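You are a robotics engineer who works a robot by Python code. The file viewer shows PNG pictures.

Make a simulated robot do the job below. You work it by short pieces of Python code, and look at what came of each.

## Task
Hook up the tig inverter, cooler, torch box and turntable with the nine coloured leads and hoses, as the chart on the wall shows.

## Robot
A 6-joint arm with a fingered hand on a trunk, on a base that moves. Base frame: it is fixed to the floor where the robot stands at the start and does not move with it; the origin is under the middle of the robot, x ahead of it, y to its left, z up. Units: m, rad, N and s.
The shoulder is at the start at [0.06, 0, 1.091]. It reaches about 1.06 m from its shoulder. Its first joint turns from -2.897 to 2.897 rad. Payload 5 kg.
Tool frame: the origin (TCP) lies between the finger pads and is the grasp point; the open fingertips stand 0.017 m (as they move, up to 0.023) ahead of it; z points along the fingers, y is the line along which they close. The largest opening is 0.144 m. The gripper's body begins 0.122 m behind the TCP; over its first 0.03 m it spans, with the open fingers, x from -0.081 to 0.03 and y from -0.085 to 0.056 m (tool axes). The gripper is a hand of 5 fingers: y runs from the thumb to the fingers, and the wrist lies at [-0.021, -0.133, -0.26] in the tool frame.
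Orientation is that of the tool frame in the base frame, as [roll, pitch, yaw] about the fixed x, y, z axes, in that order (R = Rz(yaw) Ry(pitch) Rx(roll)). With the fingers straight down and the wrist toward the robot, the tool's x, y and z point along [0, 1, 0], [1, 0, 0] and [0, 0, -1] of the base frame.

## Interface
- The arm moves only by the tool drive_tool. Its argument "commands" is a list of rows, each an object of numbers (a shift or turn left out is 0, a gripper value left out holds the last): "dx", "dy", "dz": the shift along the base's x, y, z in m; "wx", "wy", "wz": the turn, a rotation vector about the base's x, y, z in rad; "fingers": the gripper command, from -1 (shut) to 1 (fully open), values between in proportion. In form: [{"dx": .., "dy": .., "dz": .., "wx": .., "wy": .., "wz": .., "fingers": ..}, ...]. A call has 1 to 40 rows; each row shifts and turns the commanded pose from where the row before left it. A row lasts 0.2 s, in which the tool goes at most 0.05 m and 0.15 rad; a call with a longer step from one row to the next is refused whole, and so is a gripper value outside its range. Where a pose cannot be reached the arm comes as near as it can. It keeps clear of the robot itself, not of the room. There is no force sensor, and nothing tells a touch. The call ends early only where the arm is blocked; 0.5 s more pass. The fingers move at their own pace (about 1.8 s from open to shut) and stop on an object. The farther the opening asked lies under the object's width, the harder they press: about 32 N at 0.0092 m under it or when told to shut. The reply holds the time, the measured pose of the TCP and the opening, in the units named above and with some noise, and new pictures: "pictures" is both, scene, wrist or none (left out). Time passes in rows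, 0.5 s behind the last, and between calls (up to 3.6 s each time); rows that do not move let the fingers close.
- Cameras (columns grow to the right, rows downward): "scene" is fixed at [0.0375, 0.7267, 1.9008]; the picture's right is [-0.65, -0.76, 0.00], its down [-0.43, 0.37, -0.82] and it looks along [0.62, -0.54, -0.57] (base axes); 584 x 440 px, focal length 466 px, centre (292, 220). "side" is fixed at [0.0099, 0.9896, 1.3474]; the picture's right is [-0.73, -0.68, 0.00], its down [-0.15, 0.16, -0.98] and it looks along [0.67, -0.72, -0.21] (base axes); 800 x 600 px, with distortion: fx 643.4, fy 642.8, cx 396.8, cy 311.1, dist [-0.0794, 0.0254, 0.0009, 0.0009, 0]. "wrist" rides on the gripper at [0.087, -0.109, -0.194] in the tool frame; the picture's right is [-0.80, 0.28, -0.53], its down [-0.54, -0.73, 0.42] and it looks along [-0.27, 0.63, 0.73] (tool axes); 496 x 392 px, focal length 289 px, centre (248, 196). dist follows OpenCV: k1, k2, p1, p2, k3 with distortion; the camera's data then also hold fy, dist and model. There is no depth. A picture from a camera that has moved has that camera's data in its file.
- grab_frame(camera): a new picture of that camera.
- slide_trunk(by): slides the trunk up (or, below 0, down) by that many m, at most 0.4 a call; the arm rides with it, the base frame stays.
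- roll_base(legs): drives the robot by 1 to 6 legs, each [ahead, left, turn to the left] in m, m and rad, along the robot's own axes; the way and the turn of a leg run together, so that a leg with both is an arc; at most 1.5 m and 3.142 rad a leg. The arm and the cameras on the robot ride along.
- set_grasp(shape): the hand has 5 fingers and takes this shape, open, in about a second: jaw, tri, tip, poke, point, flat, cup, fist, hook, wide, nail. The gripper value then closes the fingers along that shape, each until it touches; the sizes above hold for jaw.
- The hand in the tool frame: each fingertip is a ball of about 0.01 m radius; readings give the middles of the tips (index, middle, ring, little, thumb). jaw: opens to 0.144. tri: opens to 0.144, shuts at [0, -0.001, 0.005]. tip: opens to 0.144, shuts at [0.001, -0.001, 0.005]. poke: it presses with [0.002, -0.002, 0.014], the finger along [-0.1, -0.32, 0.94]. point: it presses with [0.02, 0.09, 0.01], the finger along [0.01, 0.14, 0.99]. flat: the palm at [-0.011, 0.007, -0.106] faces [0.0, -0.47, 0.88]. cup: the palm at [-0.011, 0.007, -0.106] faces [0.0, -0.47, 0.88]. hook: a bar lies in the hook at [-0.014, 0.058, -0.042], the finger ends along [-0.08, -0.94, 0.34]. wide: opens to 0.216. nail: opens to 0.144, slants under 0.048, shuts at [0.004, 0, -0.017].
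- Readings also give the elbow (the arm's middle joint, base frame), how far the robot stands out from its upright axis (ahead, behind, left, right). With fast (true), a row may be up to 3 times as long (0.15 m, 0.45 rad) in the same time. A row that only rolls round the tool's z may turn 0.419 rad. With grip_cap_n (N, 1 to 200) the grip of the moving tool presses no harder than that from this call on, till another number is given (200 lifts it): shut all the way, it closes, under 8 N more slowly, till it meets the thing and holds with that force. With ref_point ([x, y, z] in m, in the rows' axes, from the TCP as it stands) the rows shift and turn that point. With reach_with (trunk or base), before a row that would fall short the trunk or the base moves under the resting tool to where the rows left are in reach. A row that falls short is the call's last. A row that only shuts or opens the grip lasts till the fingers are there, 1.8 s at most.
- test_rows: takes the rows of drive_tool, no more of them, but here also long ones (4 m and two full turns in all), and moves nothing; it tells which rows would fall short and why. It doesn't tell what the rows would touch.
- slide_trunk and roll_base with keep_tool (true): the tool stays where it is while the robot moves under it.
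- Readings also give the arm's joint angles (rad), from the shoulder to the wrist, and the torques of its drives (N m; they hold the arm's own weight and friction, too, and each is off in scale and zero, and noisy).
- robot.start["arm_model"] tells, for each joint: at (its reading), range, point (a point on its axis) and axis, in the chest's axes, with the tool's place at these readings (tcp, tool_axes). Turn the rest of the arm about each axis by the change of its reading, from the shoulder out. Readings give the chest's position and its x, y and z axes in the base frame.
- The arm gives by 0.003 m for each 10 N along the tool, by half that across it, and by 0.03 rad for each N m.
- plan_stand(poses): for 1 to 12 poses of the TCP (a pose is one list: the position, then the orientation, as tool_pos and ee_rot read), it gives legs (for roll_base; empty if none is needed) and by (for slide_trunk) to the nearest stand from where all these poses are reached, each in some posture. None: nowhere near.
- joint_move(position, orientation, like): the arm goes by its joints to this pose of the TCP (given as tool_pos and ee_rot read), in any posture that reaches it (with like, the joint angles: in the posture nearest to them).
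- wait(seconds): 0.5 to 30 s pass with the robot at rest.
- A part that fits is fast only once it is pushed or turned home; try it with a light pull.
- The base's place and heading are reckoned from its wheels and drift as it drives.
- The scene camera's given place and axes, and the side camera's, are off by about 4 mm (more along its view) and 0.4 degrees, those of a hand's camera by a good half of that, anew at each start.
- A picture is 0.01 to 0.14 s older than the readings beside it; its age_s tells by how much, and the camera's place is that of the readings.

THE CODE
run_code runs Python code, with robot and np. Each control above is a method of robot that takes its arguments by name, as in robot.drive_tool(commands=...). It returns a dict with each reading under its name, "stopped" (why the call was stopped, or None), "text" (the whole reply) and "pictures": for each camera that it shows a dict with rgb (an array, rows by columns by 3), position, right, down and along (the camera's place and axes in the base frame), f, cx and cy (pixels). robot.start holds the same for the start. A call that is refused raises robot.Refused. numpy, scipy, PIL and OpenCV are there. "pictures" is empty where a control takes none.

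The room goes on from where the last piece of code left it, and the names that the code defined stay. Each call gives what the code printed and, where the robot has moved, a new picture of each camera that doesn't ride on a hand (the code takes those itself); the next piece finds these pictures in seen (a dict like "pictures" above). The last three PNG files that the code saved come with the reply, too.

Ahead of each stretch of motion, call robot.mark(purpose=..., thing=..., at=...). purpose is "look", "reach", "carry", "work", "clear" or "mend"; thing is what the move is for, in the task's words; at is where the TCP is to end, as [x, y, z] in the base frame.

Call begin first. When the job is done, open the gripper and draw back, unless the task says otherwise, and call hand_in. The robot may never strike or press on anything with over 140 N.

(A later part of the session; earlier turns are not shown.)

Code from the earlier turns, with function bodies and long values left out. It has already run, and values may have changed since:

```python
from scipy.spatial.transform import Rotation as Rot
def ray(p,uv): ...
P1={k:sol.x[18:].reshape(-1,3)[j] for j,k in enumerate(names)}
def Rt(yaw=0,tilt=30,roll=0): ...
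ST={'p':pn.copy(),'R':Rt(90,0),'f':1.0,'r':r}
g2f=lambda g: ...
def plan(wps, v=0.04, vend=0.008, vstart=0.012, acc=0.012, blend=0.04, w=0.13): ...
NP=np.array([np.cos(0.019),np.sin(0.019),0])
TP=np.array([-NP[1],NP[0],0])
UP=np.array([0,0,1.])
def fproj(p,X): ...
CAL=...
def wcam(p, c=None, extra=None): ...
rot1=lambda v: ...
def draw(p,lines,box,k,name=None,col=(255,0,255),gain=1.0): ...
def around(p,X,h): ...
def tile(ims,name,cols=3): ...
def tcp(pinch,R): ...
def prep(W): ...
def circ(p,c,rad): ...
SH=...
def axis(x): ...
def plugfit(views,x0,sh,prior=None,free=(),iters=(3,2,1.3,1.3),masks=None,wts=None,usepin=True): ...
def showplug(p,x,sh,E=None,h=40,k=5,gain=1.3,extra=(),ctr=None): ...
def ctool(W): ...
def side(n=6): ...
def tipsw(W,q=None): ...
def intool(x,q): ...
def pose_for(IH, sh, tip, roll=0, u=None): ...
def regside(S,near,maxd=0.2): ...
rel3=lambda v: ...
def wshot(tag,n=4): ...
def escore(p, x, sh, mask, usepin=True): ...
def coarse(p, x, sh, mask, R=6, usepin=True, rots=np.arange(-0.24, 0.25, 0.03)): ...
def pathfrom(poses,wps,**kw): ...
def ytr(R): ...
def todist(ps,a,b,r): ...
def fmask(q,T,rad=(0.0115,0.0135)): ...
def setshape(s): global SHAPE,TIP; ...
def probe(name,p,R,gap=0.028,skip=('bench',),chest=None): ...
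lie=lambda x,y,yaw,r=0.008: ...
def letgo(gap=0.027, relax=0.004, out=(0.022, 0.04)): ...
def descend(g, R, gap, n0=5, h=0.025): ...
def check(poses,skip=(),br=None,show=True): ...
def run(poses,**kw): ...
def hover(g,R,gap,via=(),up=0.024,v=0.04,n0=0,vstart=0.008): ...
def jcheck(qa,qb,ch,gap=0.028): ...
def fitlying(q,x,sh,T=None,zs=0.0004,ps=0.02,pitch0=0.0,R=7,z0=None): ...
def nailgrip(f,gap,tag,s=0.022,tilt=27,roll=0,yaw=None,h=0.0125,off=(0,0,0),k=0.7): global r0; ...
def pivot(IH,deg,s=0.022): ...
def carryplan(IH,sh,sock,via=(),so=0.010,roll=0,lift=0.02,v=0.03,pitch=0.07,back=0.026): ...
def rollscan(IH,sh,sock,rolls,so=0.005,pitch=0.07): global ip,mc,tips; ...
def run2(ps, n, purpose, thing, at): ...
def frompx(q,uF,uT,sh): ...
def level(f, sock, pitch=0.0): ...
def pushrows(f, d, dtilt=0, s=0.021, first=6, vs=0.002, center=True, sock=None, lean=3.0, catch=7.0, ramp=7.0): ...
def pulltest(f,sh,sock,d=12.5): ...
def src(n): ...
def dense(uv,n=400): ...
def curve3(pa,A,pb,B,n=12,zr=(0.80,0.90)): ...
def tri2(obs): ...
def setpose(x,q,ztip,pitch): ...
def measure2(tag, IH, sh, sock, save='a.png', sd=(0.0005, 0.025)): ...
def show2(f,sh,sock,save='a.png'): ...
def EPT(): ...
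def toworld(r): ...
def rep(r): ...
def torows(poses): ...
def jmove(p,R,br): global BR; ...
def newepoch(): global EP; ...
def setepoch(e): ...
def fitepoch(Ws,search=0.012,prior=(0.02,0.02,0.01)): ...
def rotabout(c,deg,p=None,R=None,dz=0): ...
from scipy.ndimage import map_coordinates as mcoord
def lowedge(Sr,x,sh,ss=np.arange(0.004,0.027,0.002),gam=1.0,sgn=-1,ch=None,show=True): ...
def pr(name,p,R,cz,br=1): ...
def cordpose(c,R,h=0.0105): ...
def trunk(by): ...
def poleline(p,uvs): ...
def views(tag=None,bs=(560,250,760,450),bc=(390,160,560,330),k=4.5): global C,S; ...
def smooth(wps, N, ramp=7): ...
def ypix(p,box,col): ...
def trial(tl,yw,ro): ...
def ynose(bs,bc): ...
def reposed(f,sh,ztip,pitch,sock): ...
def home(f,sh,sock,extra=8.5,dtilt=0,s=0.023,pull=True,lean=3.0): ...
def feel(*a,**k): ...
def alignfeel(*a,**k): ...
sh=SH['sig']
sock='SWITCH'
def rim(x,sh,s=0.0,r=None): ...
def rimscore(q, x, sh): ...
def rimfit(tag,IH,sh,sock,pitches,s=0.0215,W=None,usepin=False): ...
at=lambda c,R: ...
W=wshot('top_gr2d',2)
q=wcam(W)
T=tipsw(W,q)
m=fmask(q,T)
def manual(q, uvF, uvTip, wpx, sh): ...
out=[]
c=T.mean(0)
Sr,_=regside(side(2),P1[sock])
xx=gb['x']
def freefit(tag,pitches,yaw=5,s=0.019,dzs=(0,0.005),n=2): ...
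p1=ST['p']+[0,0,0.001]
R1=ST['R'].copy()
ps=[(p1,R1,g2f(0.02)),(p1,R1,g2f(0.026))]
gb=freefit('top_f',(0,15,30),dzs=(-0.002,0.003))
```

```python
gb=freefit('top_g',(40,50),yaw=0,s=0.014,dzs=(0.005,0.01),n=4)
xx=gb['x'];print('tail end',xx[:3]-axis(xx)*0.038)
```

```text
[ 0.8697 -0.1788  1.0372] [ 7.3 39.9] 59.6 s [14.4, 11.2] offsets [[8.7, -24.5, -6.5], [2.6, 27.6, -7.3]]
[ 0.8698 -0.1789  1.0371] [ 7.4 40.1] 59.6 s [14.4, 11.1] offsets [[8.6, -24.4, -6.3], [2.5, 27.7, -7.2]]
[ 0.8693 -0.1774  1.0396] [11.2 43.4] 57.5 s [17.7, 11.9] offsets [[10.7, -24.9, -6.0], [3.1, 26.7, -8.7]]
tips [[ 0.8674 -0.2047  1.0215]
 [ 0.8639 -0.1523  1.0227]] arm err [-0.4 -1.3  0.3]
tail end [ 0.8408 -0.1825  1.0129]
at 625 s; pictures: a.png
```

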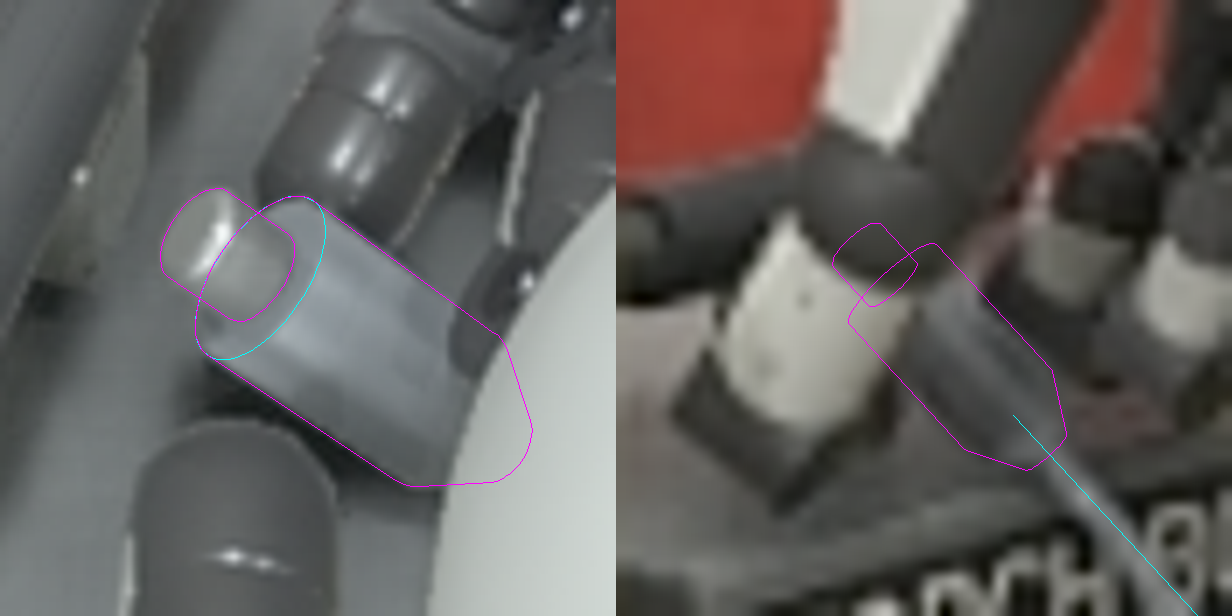

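```python
def Rplug(yaw,pitch,tilt,roll):
    return Rot.from_euler('z',yaw,degrees=True).as_matrix()@Rot.from_euler('y',-pitch,degrees=True).as_matrix()@Rt(0,tilt,roll)
PC0=np.array([0.0037,-0.001,-0.0172])
def pinchpose(x,s,tilt,roll,up=0.0015):
    R=Rplug(np.degrees(x[3]),np.degrees(x[4]),tilt,roll);u=axis(x);n=np.cross(np.cross(u,UP),u);n/=np.linalg.norm(n);return x[:3]-u*s+n*up-R@PC0,R
pg,Rg=pinchpose(gb['x'],0.0205,27,4);pg=pg-0.7*gb['err']
c0=ST['p']+ST['R']@PC0;c1=pg+Rg@PC0;rv=Rot.from_matrix(Rg@ST['R'].T).as_rotvec();ps=[]
for t in(0.1,0.27,0.45,0.63,0.8,0.93,1.0):
    R_=rot1(rv*t)@ST['R'];ps.append((c0+(c1-c0)*t+UP*0.0015*np.sin(np.pi*t)-R_@PC0,R_,g2f(0.029)))
check(ps,skip=('tbox',));check(ps);print(ytr(Rg),c0,c1)
r=run(ps)
gb=freefit('top_h',(35,45),yaw=7,s=0.02,dzs=(-0.002,0.002),n=3)
```

```text
rows 7 clear (0.0098, 'torch', 0, 0) J4 -1.90..-1.33 J5 1.15..1.51 J6 -3.14..2.99 elbow 1.01..1.58 maxstep 6.13
!!! LIMIT ['J6']
rows 7 clear (0.0004, 'tbox', 8, 0) J4 -1.90..-1.33 J5 1.15..1.51 J6 -3.14..2.99 elbow 1.01..1.58 maxstep 6.13
!!! LIMIT ['J6']
[ 9.9 67.   3.1] [ 0.8664 -0.1772  1.0216] [ 0.8535 -0.18    1.025 ]
Traceback (most recent call last):
  File "code307", line 11, in <module>
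    r=run(ps)
  File "code107", line 13, in run
    if not t.startswith('every row'): raise RuntimeError(t)
                                      ^^^^^^^^^^^^^^^^^^^^^
RuntimeError: would fall short: row 6 (row 6: joint 6 at its end (1 is at the shoulder); short by 0.001 m and 0.07 rad; another posture of the arm reaches the last pose; with reach_with the robot looks for a place from which the rows are in reach)
fingertips at the last pose, as now bent (base frame): [[0.858, -0.202, 1.023], [0.796, -0.182, 1.032], [0.776, -0.181, 1.015], [0.762, -0.183, 1.005], [0.848, -0.157, 1.026]]
at 625 s; pictures: scene, side
```

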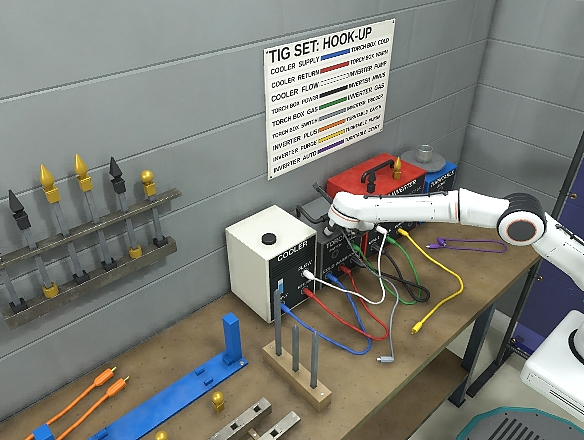

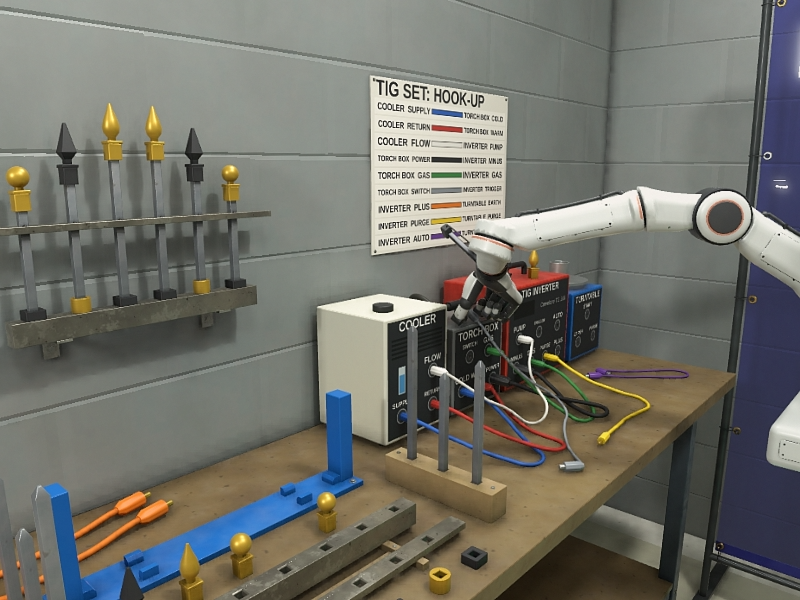

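```python
for t in(22,26):
  for ro in(2,8,14):
    p_,R_=pinchpose(gb['x'],0.0205,t,ro);pr('regrip',p_,R_,(1.085,1.03,0.98))
pr('now',ST['p'],ST['R'],(1.085,1.03,0.98))
```

```text
regrip   [ 0.87 -0.18  1.01] [ 8.6 61.9  1.5] el 1.53 J4 -1.79 J5 1.17 J6  3.05 ! | el 1.50 J4 -1.73 J5 1.19 J6  2.93   | el 1.46 J4 -1.68 J5 1.21 J6  2.81  
regrip   [ 0.87 -0.18  1.01] [12.5 62.2  6.1] el 1.60 J4 -1.77 J5 1.02 J6 -3.14 ! | el 1.57 J4 -1.69 J5 1.04 J6  3.01 ! | el 1.53 J4 -1.62 J5 1.06 J6  2.88  
regrip   [ 0.87 -0.18  1.01] [16.4 62.7 10.7] el 1.66 J4 -1.76 J5 0.87 J6 -3.04 ! | el 1.63 J4 -1.65 J5 0.88 J6  3.08 ! | el 1.58 J4 -1.56 J5 0.91 J6  2.93  
regrip   [ 0.87 -0.18  1.01] [ 8.6 65.9  1.5] el 1.55 J4 -1.88 J5 1.20 J6 -3.12 ! | el 1.53 J4 -1.82 J5 1.20 J6  3.05 ! | el 1.50 J4 -1.77 J5 1.22 J6  2.93  
regrip   [ 0.87 -0.18  1.01] [12.5 66.2  6.1] el 1.62 J4 -1.87 J5 1.05 J6 -3.01 ! | el 1.60 J4 -1.79 J5 1.05 J6  3.14 ! | el 1.56 J4 -1.72 J5 1.07 J6  3.01 !
regrip   [ 0.87 -0.18  1.02] [16.4 66.7 10.7] el 1.68 J4 -1.88 J5 0.91 J6 -2.90   | el 1.66 J4 -1.77 J5 0.90 J6 -3.05 ! | el 1.62 J4 -1.67 J5 0.91 J6  3.09 !
now      [ 0.87 -0.18  1.  ] [ 3. 31.  0.] el 0.90 J4 -1.32 J5 1.60 J6  1.98   | el 0.80 J4 -1.34 J5 1.71 J6  1.85   | el 0.65 J4 -1.39 J5 1.83 J6  1.70
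at 625 s; pictures: none, as the robot has not moved
```

```python
pg,Rg=pinchpose(gb['x'],0.0205,13,3,up=0.003);pg=pg-0.7*gb['err']
c0=ST['p']+ST['R']@PC0;c1=pg+Rg@PC0+UP*0.001;rv=Rot.from_matrix(Rg@ST['R'].T).as_rotvec();ps=[]
for t in(0.15,0.4,0.68,0.9,1.0):
    R_=rot1(rv*t)@ST['R'];ps.append((c0+(c1-c0)*t+UP*0.001*np.sin(np.pi*t)-R_@PC0,R_,g2f(0.031)))
check(ps,skip=('tbox',));r=run(ps)
r=robot.slide_trunk(by=-0.11,keep_tool=True);rep(r);print(r['chest position'],r['joint angles'])
gb=freefit('top_h',(35,45),yaw=7,s=0.02,dzs=(-0.004,0.0),n=3)
```

```text
rows 5 clear (0.0104, 'torch', 0, 0) J4 -1.58..-1.32 J5 1.15..1.50 J6 2.11..2.78 elbow 1.01..1.46 maxstep 0.22
t 626.2 pos [0.8618, -0.1783, 1.0139] err mm [-2.1  0.5  0.1] rot err [ 0.001 -0.001  0.002] gap 0.0309 stopped None
t 628.5 pos [0.8628, -0.1782, 1.0137] err mm [-1.1  0.6 -0.1] rot err [-0.001 -0.002  0.   ] gap 0.0309 stopped None
[0.0486, -0.4262, 0.9757] [-0.574, 0.543, 0.0, 1.361, -1.484, 1.243, 2.512]
[ 0.8675 -0.177   1.04  ] [ 9.8 43.9] 93.4 s [22.0, 19.8] offsets [[3.6, -25.4, 0.8], [-7.7, 25.9, 3.3]]
[ 0.8673 -0.1769  1.0402] [ 9.9 44.1] 93.2 s [22.0, 19.7] offsets [[3.8, -25.5, 0.7], [-7.6, 25.8, 3.1]]
[ 0.8674 -0.177   1.0401] [10.  44.8] 90.4 s [22.0, 19.6] offsets [[3.5, -25.4, 1.0], [-7.9, 25.9, 3.3]]
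tips [[ 0.8555 -0.2051  1.0256]
 [ 0.8458 -0.1536  1.0296]] arm err [-1.5  0.9  0.8]
at 629 s; pictures: scene, side, a.png
```

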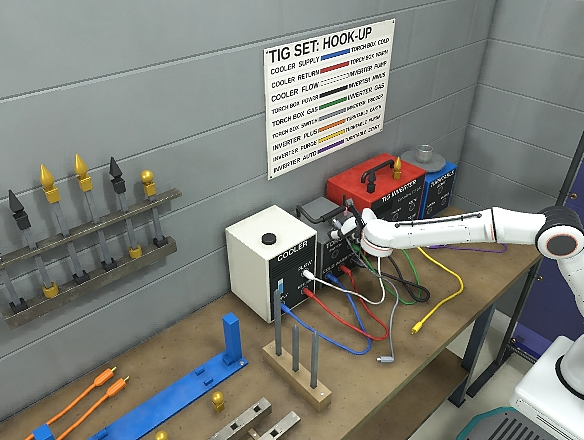

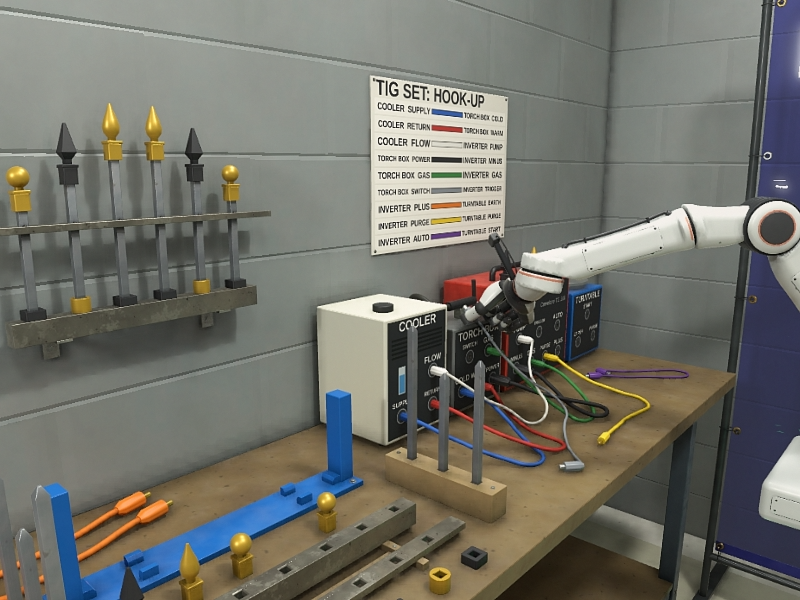

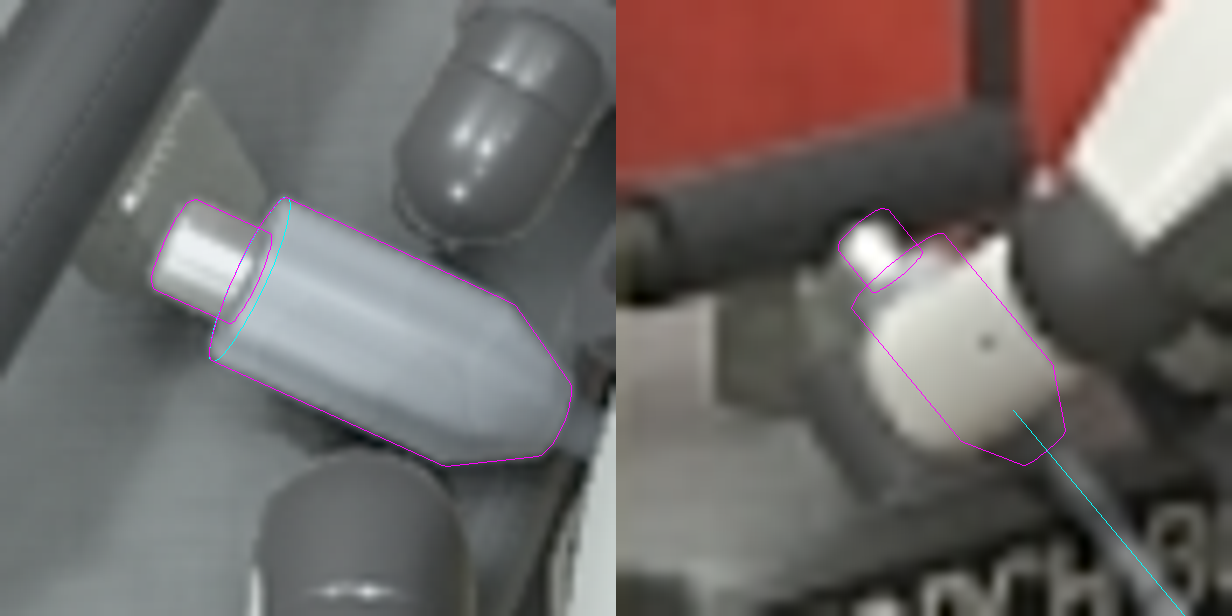

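```python
for t in(23,24,25):
  for ro in(-2,0):
    p_,R_=pinchpose(gb['x'],0.0205,t,ro);pr('regrip',p_,R_,(0.9757,))
pg,Rg=pinchpose(gb['x'],0.0205,24,-1,up=0.0012);pg=pg-0.6*gb['err']
c0=ST['p']+ST['R']@PC0;c1=pg+Rg@PC0;rv=Rot.from_matrix(Rg@ST['R'].T).as_rotvec();ps=[]
for t in(0.25,0.6,0.88,1.0):
    R_=rot1(rv*t)@ST['R'];ps.append((c0+(c1-c0)*t-R_@PC0,R_,g2f(0.028)))
ps.append((ps[-1][0],ps[-1][1],-1.0))
b_,qs=check(ps);print(c1,qs[:,6].round(2))
assert qs[:,6].min()>0 and qs[:,6].max()<2.985
r=run(ps,grip_cap_n=5)
gb=freefit('top_i',(40,48),yaw=9,s=0.0205,dzs=(-0.002,0.001),n=3);print(gb['IH'])
```

```text
regrip   [ 0.87 -0.18  1.02] [ 8.4 67.  -1.4] el 1.50 J4 -1.83 J5 1.26 J6  2.92  
regrip   [ 0.87 -0.18  1.02] [ 9.8 66.9  0. ] el 1.52 J4 -1.81 J5 1.21 J6  2.95  
regrip   [ 0.87 -0.18  1.02] [ 8.4 68.  -1.4] el 1.51 J4 -1.85 J5 1.26 J6  2.95  
regrip   [ 0.87 -0.18  1.02] [ 9.8 67.9  0. ] el 1.53 J4 -1.83 J5 1.21 J6  2.98 !
regrip   [ 0.87 -0.18  1.02] [ 8.4 69.  -1.4] el 1.52 J4 -1.87 J5 1.27 J6  2.98 !
regrip   [ 0.87 -0.18  1.02] [ 9.8 68.9  0. ] el 1.54 J4 -1.86 J5 1.22 J6  3.01 !
rows 5 clear (0.0043, 'tbox', 8, 3) J4 -1.84..-1.57 J5 1.21..1.24 J6 2.63..2.97 elbow 1.41..1.52 maxstep 0.16
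[ 0.853  -0.1802  1.0262] [2.63 2.8  2.92 2.97 2.97]
t 631.0 pos [0.866, -0.1782, 1.0151] err mm [-1.6  0.8 -1.2] rot err [-0.004  0.001 -0.003] gap 0.0155 stopped None
[ 0.8671 -0.176   1.0393] [ 9.8 40.9] 57.9 s [20.6, 22.2] offsets [[4.2, -17.7, -1.3], [-3.8, 18.2, 0.8]]
[ 0.8668 -0.1758  1.0397] [10.3 41.7] 57.8 s [20.7, 22.1] offsets [[4.4, -17.7, -1.3], [-3.8, 18.1, 0.6]]
[ 0.8668 -0.1758  1.0397] [10.3 41.8] 57.4 s [20.7, 22.1] offsets [[4.4, -17.7, -1.3], [-3.8, 18.1, 0.6]]
tips [[ 0.856  -0.1963  1.0246]
 [ 0.8467 -0.1607  1.0255]] arm err [-1.5  1.8 -1.3]
(array([ 0.0231, -0.0007, -0.008 ]), array([0.891, 0.   , 0.454]))
at 631 s; pictures: scene, side, a.png
```

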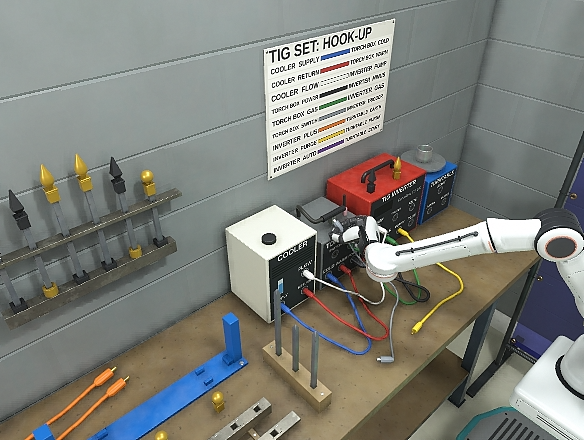

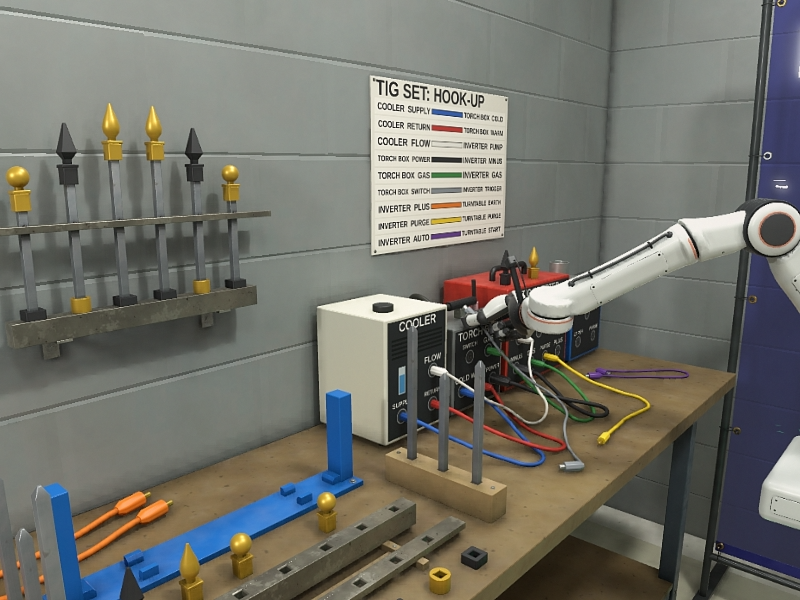

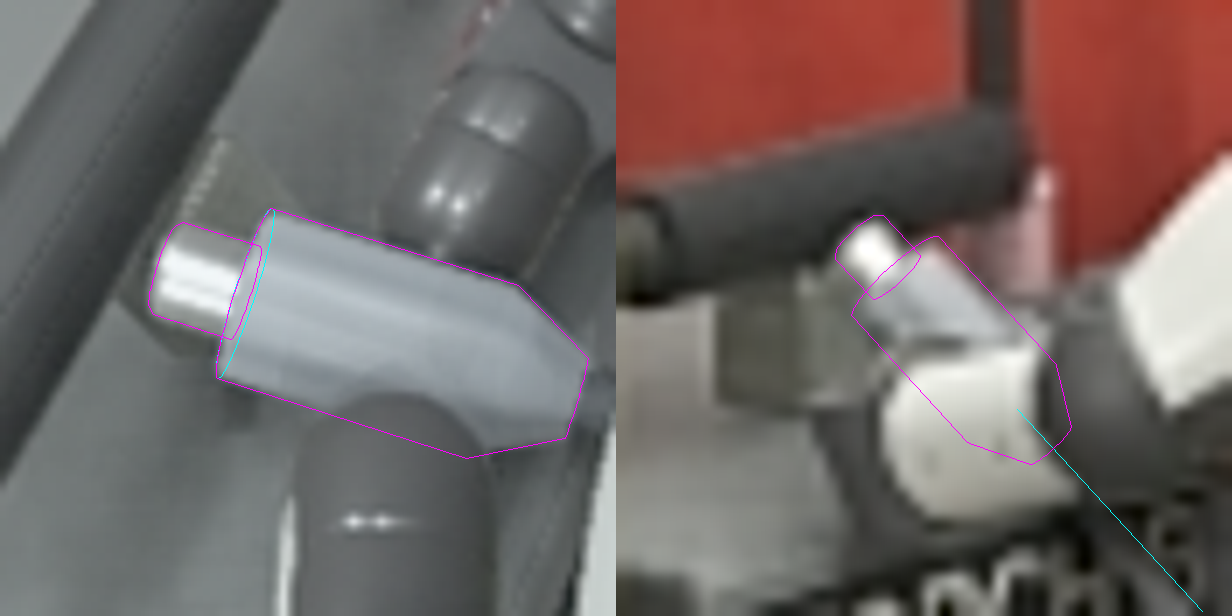

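```python
IH=pivot(gb['IH'],3,0.021);S=side(4);ims=[]
for so,dy,dz in((0.022,0.018,0.020),(0.030,0.03,0.024),(0.018,0.012,0.014)):
    x=np.r_[P1[sock]-NP*(so+sh['lp'])+TP*dy+UP*dz,CAL['ang'],0.03];ims.append(showplug(S,x,sh,None,h=24,k=9,ctr=P1[sock]-NP*0.03+UP*0.01))
    p_,R_=pose_for(IH,sh,x[:3]+NP*sh['lp'],roll=33,u=axis(x));print(todist([(p_,R_,g2f(0.012))],P1['TGAS'],P1['TGAS']-NP*0.06,0.008));check([(p_,R_,-1)])
tile(ims,'a.png',3)
```

```text
0.0153
rows 1 clear (0.0423, 'tbox', 0, 0) J4 -0.64..-0.64 J5 1.25..1.25 J6 2.04..2.04 elbow 1.29..1.29 maxstep 0.00
0.0291
rows 1 clear (0.0505, 'tbox', 0, 0) J4 -0.65..-0.65 J5 1.26..1.26 J6 2.06..2.06 elbow 1.30..1.30 maxstep 0.00
0.0072
rows 1 clear (0.0382, 'tbox', 0, 0) J4 -0.63..-0.63 J5 1.23..1.23 J6 2.04..2.04 elbow 1.30..1.30 maxstep 0.00
at 631 s; pictures: a.png
```

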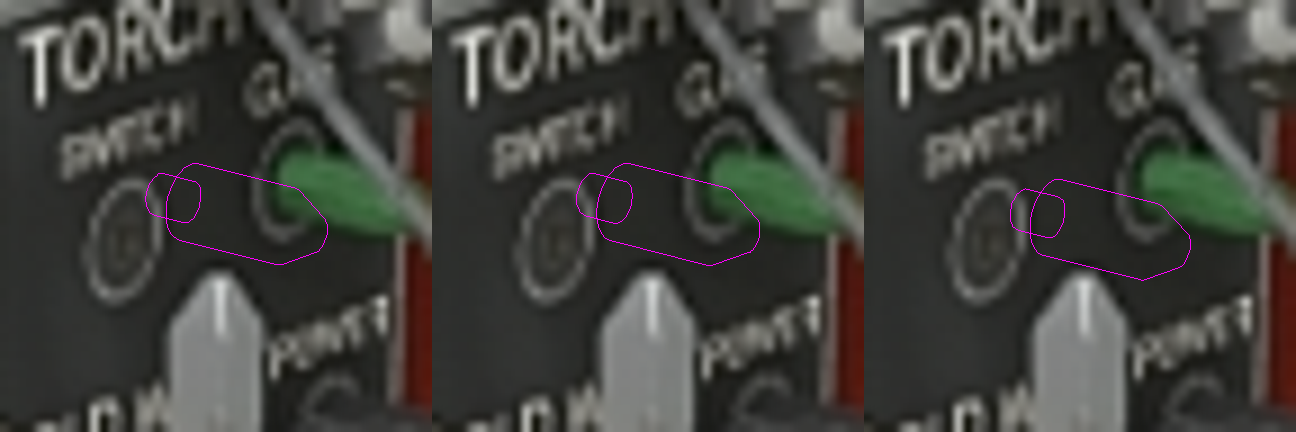

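```python
u=axis(np.r_[0,0,0,CAL['ang'],0.04]);pM,RM_=pose_for(IH,sh,P1[sock]-NP*0.026+TP*0.016+UP*0.021,roll=33,u=u)
p0,R0_=ST['p'].copy(),ST['R'].copy();c0=p0+R0_@PC0;atc=lambda c,R:np.array(c)-R@PC0
Ra=Rplug(9,38,25,3);Rb=Rplug(5,20,25,18)
ps=[(p0,R0_,-1.0)]
ps=pathfrom(ps,[(atc(c0+[-0.012,0,0.007],Ra),Ra,None,0.008),(atc([0.797,-0.165,1.02],Rb),Rb),(pM,RM_,None,0.012)],v=0.02,vstart=0.004,vend=0.003,acc=0.006,blend=0.02,w=0.11)
check(ps[1:]);print(len(ps));print(np.array([p_+R_@(IH[0]+IH[1]*sh['lp']) for p_,R_,_ in ps]).round(3)[::2])
robot.mark(purpose='carry',thing='grey lead plug to TORCH BOX SWITCH',at=[round(float(v),3) for v in tcp(P1[sock]-NP*0.035,Rt(0,26,10))])
r=run(ps,grip_cap_n=200)
FS=rimfit('m2_SWITCH',IH,sh,sock,(0,3,6,9),s=0.021,usepin=True);Sr,_=regside(side(12),P1[sock])
for a in FS:lowedge(Sr,FS[a]['x'],sh)
tile([showplug(Sr,FS[a]['x'],sh,None,h=16,k=16,gain=1.6,ctr=FS[3]['x'][:3]-NP*0.012,extra=[np.array([FS[a]['x'][:3]-axis(FS[a]['x'])*0.03,FS[a]['x'][:3]-axis(FS[a]['x'])*0.075])]) for a in FS],'b.png',2)
```

```text
rows 14 clear (0.007, 'tbox', 8, 0) J4 -1.79..-0.64 J5 1.10..1.22 J6 2.06..2.93 elbow 1.33..1.54 maxstep 0.16
15
[[ 0.875 -0.177  1.048]
 [ 0.867 -0.177  1.052]
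 [ 0.856 -0.174  1.048]
 [ 0.835 -0.166  1.037]
 [ 0.825 -0.16   1.02 ]
 [ 0.821 -0.153  0.997]
 [ 0.818 -0.146  0.973]
 [ 0.815 -0.14   0.955]]
t 634.5 pos [0.7874, -0.1316, 0.9384] err mm [-0.8  0.  -0.2] rot err [-0.    -0.003 -0.002] gap 0.0132 stopped None
reg ['SWITCH', 'TGAS'] ex [-0.3 -0.5 -1.2 -0.3  0.4  0.4] px 0.04
0 tip [-26.6  16.9  19.7] [ 3.2 -0. ] 47.1 rim [-1.61  0.91]
3 tip [-26.3  17.2  21.3] [4. 3.] 42.8 rim [-2.59  1.47]
6 tip [-26.2  17.2  22.9] [4. 6.] 43.3 rim [-3.05  1.72]
9 tip [-26.5  17.1  24.5] [4. 9.] 41.4 rim [-2.24  0.99]
fingers [[0.0034, 0.0161, -0.016], [0.0033, -0.0156, -0.0196]] arm err [ 0.1  0.1 -0.1] force [-4.1 -2.3  5.5]
[-1.7 -1.7 -2.1 -2.4 -2.6 -2.4 -1.8 -1.8 -2.8 -6.9 -7.  -1.8] at face -0.8 mm, pitch corr 8.3 deg, mean -2.9
[-2.6 -2.4 -2.4 -2.8 -2.9 -2.9 -2.4 -1.8 -2.6 -2.7 -6.9 -7. ] at face -1.1 mm, pitch corr 8.5 deg, mean -3.3
[-3.6 -3.3 -3.  -3.2 -3.3 -3.3 -3.  -2.3 -2.  -2.9 -6.6 -6.8] at face -2.2 mm, pitch corr 5.5 deg, mean -3.6
[-4.5 -4.2 -3.8 -3.6 -3.8 -3.7 -3.5 -2.8 -2.  -2.7 -2.3 -6.6] at face -3.9 mm, pitch corr -1.2 deg, mean -3.6
at 634 s; pictures: scene, side, a.png, b.png
```

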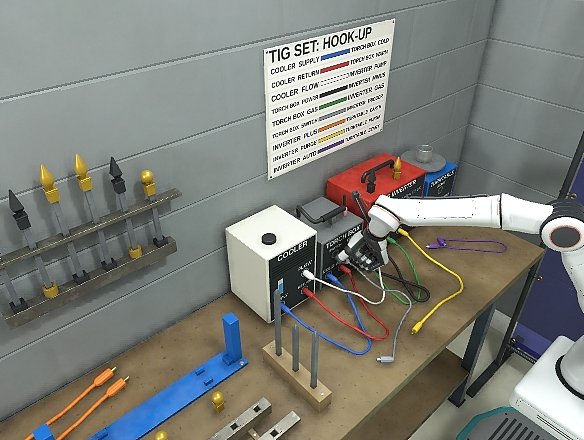

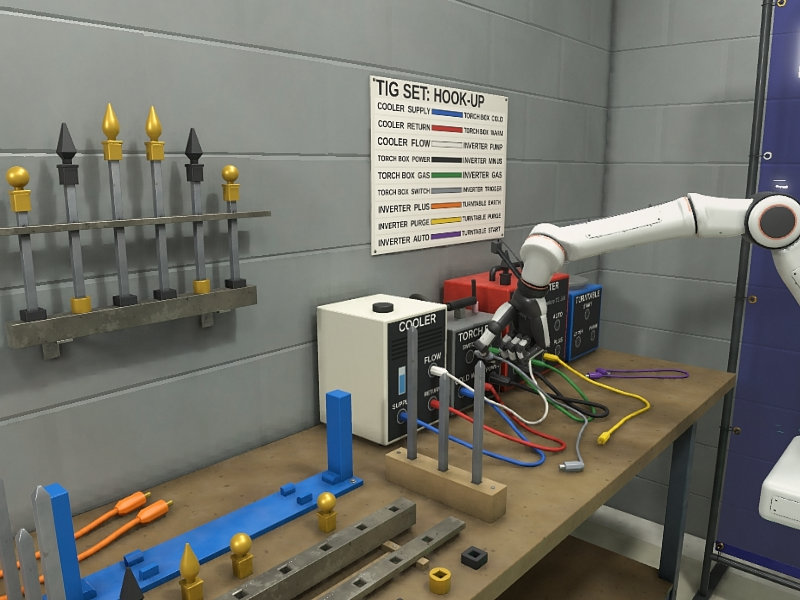

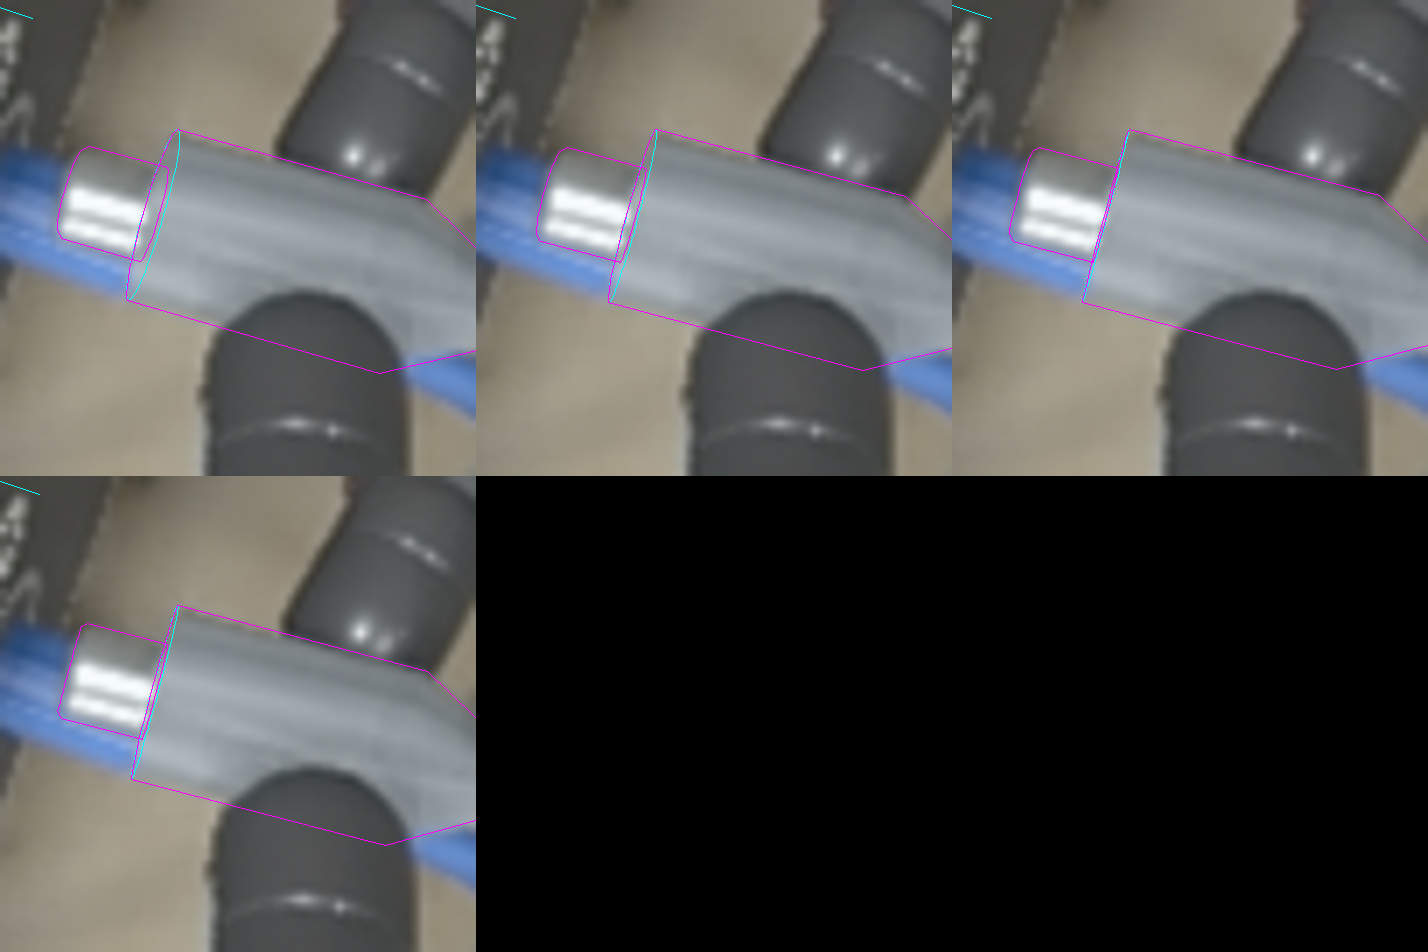

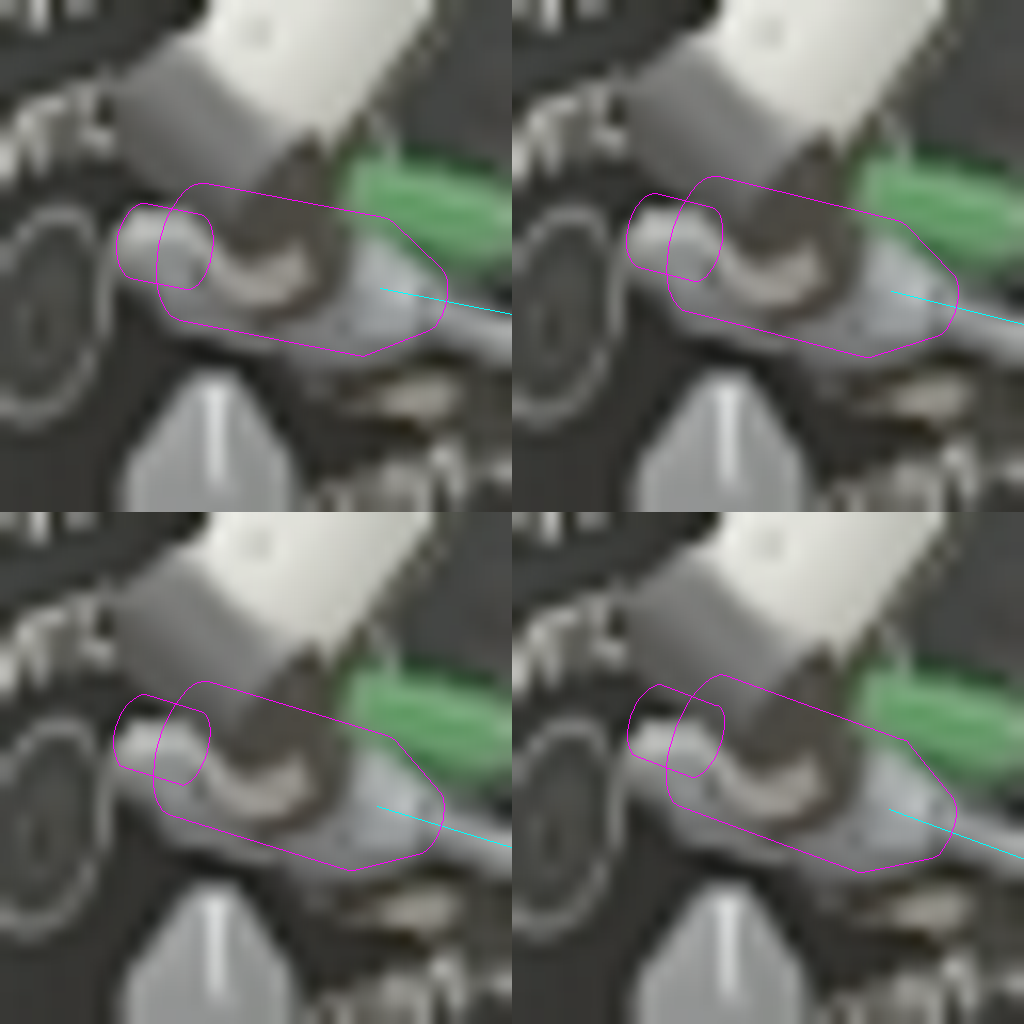

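```python
ims=[];G={}
for zt,pt in((18.2,1.5),(17.4,0.0),(17.4,2.0)):
    G[zt,pt]=g2=reposed(FS[0],sh,zt,pt,sock);x=g2['x'];lowedge(Sr,x,sh,ss=np.arange(0.002,0.019,0.002));print(g2['IH'])
    ims.append(showplug(Sr,x,sh,None,h=14,k=18,gain=1.6,ctr=FS[3]['x'][:3]-NP*0.012,extra=[np.array([x[:3]-axis(x)*0.03,x[:3]-axis(x)*0.075])]))
ims.append(draw(Sr,[],around(Sr,FS[3]['x'][:3]-NP*0.012,14),18,gain=1.6));tile(ims,'a.png',2)
x=G[18.2,1.5]['x'];u=axis(x);v=x[:3]-Sr['position'];v/=np.linalg.norm(v);n=np.cross(u,v);n/=np.linalg.norm(n);n*=np.sign(n[2]);ts=np.arange(-0.010,0.0101,0.001)
for s in(0.011,0.009,0.007):
    uv=fproj(Sr,x[:3]+u*s+n*ts[:,None]);print(s,mcoord(Sr['f32'].mean(2),[uv[:,1]-.5,uv[:,0]-.5],order=3).round().astype(int))
```

```text
tip [-26.4  17.   18.2] [3.2 1.5]
[-0.2  0.   0.2 -0.2 -0.4 -0.6 -0.4  0.1  0.4] at face -0.2 mm, pitch corr -0.5 deg, mean -0.1
(array([ 0.0221,  0.0005, -0.007 ]), array([ 0.893 , -0.0375,  0.4486]))
tip [-26.3  17.   17.4] [3.2 0. ]
[ 0.3  0.5  0.5  0.1 -0.2 -0.4 -0.2  0.4  0.4] at face 0.3 mm, pitch corr 0.8 deg, mean 0.2
(array([ 0.0219,  0.0008, -0.0065]), array([ 0.8828, -0.0245,  0.4691]))
tip [-26.3  17.   17.4] [3.1 2. ]
[0.7 0.9 1.1 0.8 0.5 0.3 0.5 1.1 1.4] at face 0.6 mm, pitch corr -0.9 deg, mean 0.8
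(array([ 0.0218,  0.0009, -0.0063]), array([ 0.8962, -0.0419,  0.4416]))
0.011 [ 60  56  49  42  41  46  55  67  79  91 106 121 130 122 103  77  43  14   8  19  31]
0.009 [ 15  11   7   8  18  35  53  67  79  92 107 127 147 159 152 121  68  20   6  21  39]
0.007 [ 15  13  14  19  30  46  63  75  84  91  98 112 135 153 150 124  81  37  16  26  44]
at 634 s; pictures: a.png
```

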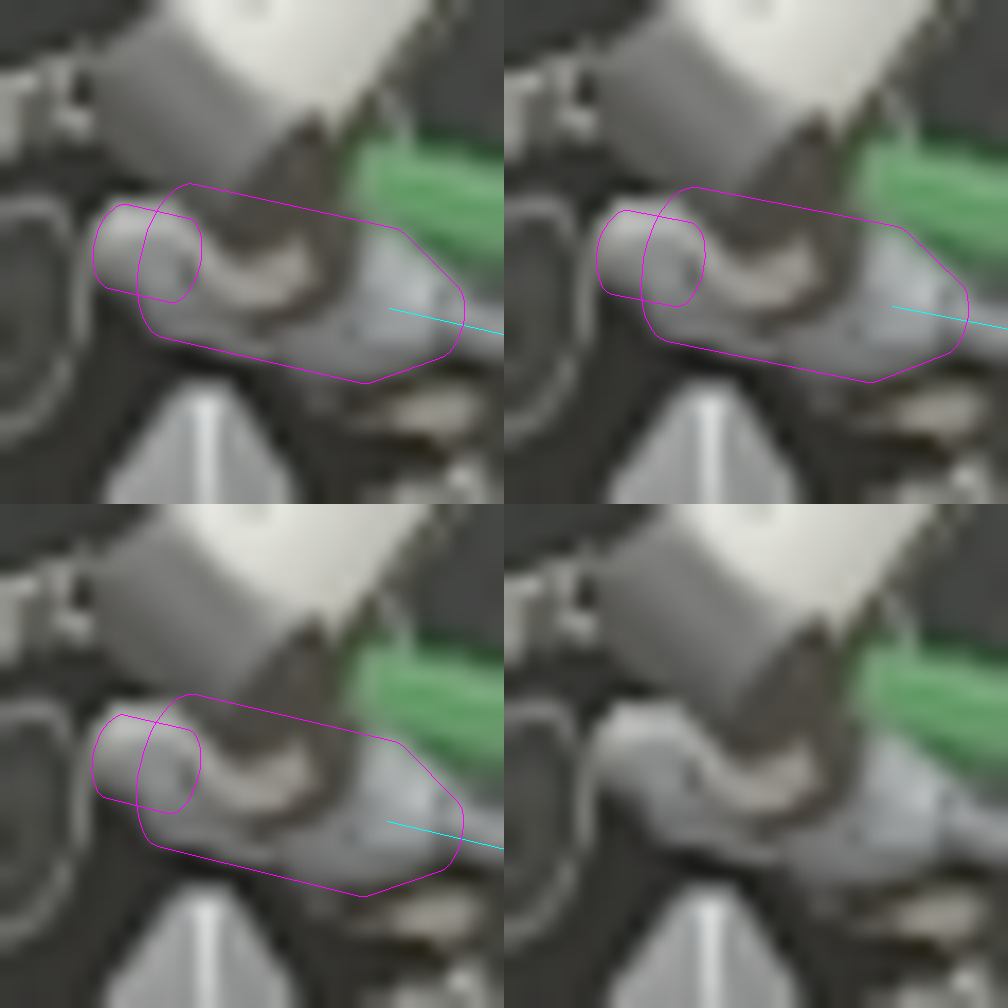

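```python
IH=G[18.2,1.5]['IH'];sh=SH['sig'];sock='SWITCH'
u=axis(np.r_[0,0,0,CAL['ang'],np.radians(1.0)])
a=P1['TGAS'];b=a-NP*0.045
for ro in (0,5,10,14,18):
    p_,R_=pose_for(IH,sh,P1[sock]-NP*0.005,roll=ro,u=u)
    pend=p_+NP*(0.005+sh['lp']+0.003)
    print(ro,ytr(R_),p_.round(4),'dist TGAS',todist([(p_,R_,g2f(0.012)),(pend,R_,g2f(0.012))],a,b,0.008),'open',todist([(pend,R_,g2f(0.027))],a,b,0.008))
    check([(p_,R_,-1),(pend,R_,-1)])
print(sh)
```

```text
0 [-1.3 27.7 -0. ] [ 0.8104 -0.1553  0.9173] dist TGAS 0.01 open 0.01
rows 2 clear (0.0075, 'tbox', 8, 1) J4 -1.36..-1.35 J5 1.80..1.83 J6 1.89..1.94 elbow 0.84..0.95 maxstep 0.11
5 [-1.3 27.5  5. ] [ 0.8104 -0.1539  0.9175] dist TGAS 0.0067 open 0.0067
rows 2 clear (0.0076, 'tbox', 8, 1) J4 -1.25..-1.24 J5 1.71..1.74 J6 1.94..1.99 elbow 0.90..1.00 maxstep 0.10
10 [-1.2 27.3 10. ] [ 0.8104 -0.1525  0.9178] dist TGAS 0.0043 open 0.0043
rows 2 clear (0.0076, 'tbox', 8, 1) J4 -1.15..-1.14 J5 1.62..1.65 J6 1.99..2.03 elbow 0.96..1.06 maxstep 0.10
14 [-1.2 27.2 14. ] [ 0.8104 -0.1514  0.9181] dist TGAS 0.0032 open 0.0016
rows 2 clear (0.0076, 'tbox', 8, 1) J4 -1.06..-1.06 J5 1.55..1.58 J6 2.01..2.06 elbow 1.00..1.10 maxstep 0.09
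18 [-1.1 27.  18. ] [ 0.8104 -0.1504  0.9185] dist TGAS 0.0013 open -0.0021
rows 2 clear (0.0076, 'tbox', 8, 1) J4 -0.98..-0.97 J5 1.48..1.51 J6 2.04..2.08 elbow 1.05..1.14 maxstep 0.09
{'rp': 0.0053, 'lp': 0.0096, 'rb': 0.0097, 'lc': 0.0285, 'lb': 0.038, 'rt': 0.0045, 'gold': 0}
at 634 s; pictures: none, as the robot has not moved
```

```python
p_,R_=pose_for(IH,sh,P1[sock]-NP*0.005,roll=5,u=u)
robot.mark(purpose='carry',thing='grey lead plug to TORCH SWITCH',at=[round(float(v),3) for v in p_])
ps=plan([(p_-NP*0.007,R_,None),(p_,R_,None,0.004)],v=0.01,vstart=0.004,vend=0.002,w=0.09,blend=0.004)
check(ps);print(len(ps),todist([(p,R,g2f(0.012)) for p,R,_ in ps],a,b,0.008))
r=run(ps,grip_cap_n=200)
f=measure2('gr2_m5',IH,sh,sock)
```

```text
rows 8 clear (0.0252, 'tbox', 8, 7) J4 -1.24..-0.73 J5 1.29..1.71 J6 1.99..2.08 elbow 1.00..1.29 maxstep 0.11
8 0.0131
t 636.5 pos [0.809, -0.1536, 0.9147] err mm [-1.4  0.3 -2.8] rot err [-0.002  0.001  0.001] gap 0.0129 stopped None
photo reg n 1301 ex [ 0.4  0.1 -0.8  0.5  0.5  0.6] corr 0.906
tip [-4.9  0.6 -2.4] [0.9 0.6] if no slip [-5.5  0.  -2.2] [0.1] arm err [-0.6 -0.  -2.2]
at 637 s; pictures: scene, side, a.png
```

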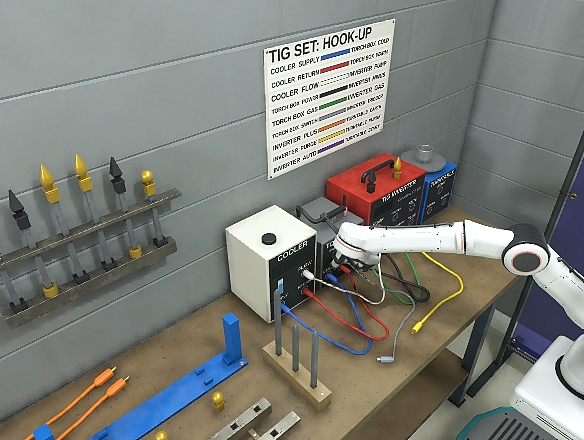

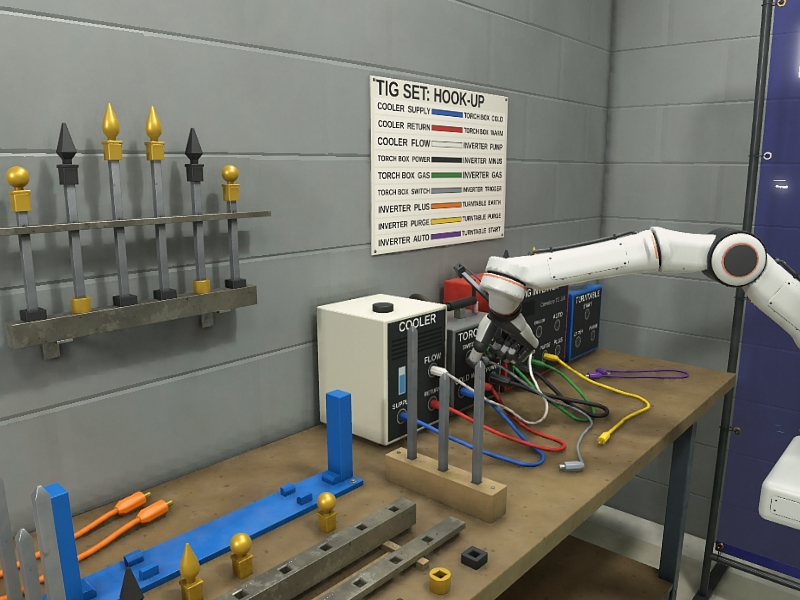

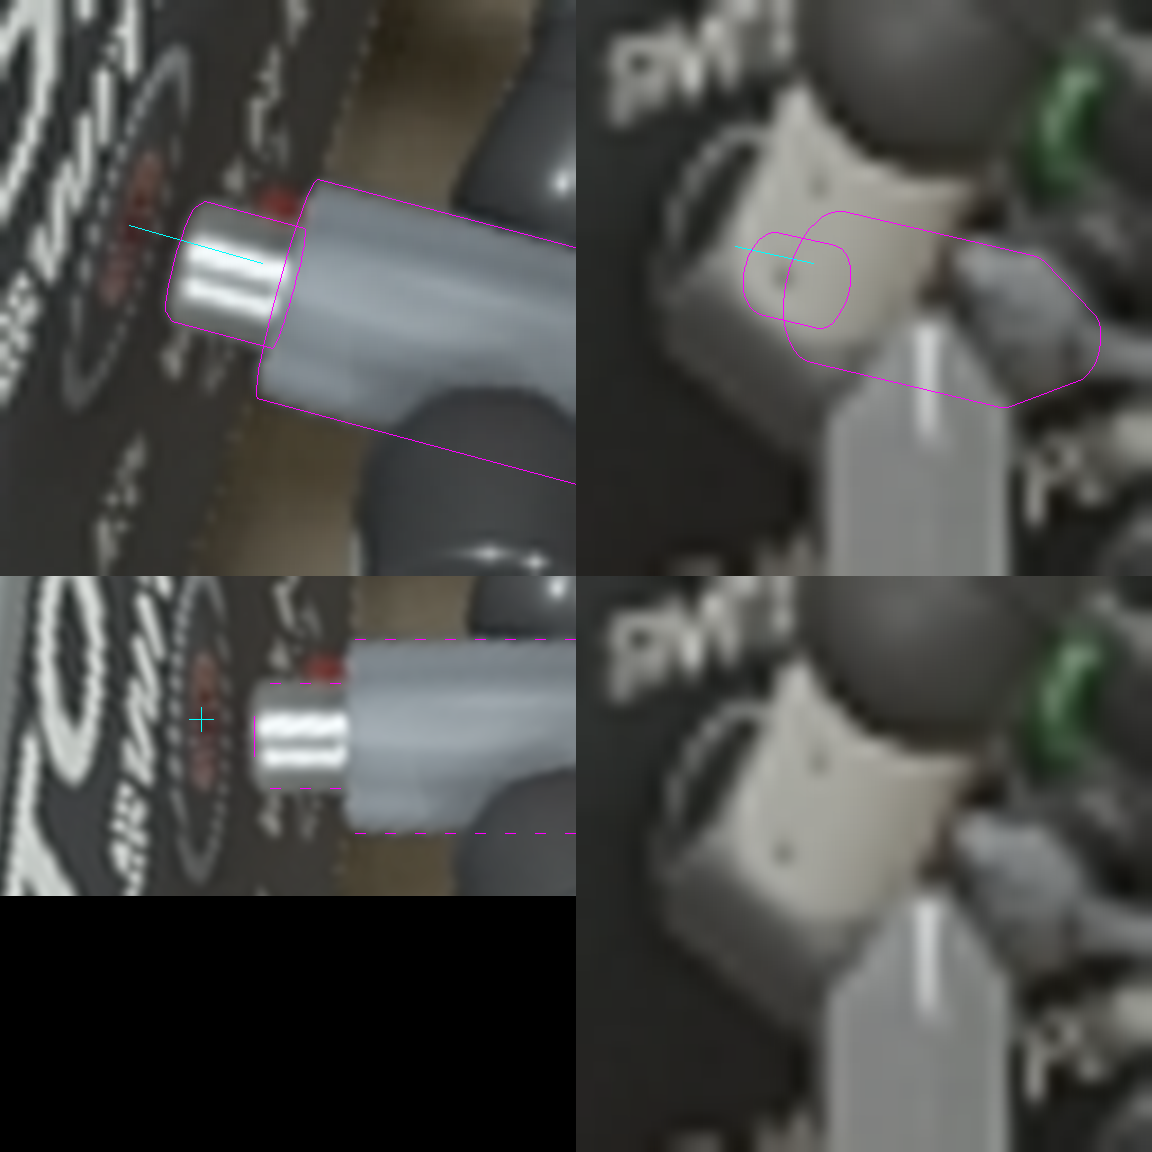

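```python
robot.mark(purpose='work',thing='push grey lead plug into TORCH SWITCH',at=[round(float(v),3) for v in ST['p']+NP*0.015])
f=feel(f,sh,sock,dy=-0.5,dz=2.3)
```

```text
t 638.0 pos [0.8159, -0.1553, 0.919] err mm [-2.6 -1.  -0.8] rot err [-0.002  0.001  0.001] gap 0.0128 stopped None
photo reg n 546 ex [ 0.6  0.4 -1.   1.2  0.1 -0.9] corr 0.912
face-socket [-7.8  0.8  1.3] tip [1.8 0.9 1.2] face if no slip [-7.1  0.1  0.5] [ 0.7 -0.4] [0.11]
fingers [[0.0034, 0.0161, -0.016], [0.0034, -0.0156, -0.019]] arm err [-1.3  0.1 -1.5] force [-3.1 -1.  -1.8]
at 638 s; pictures: scene, side, a.png
```

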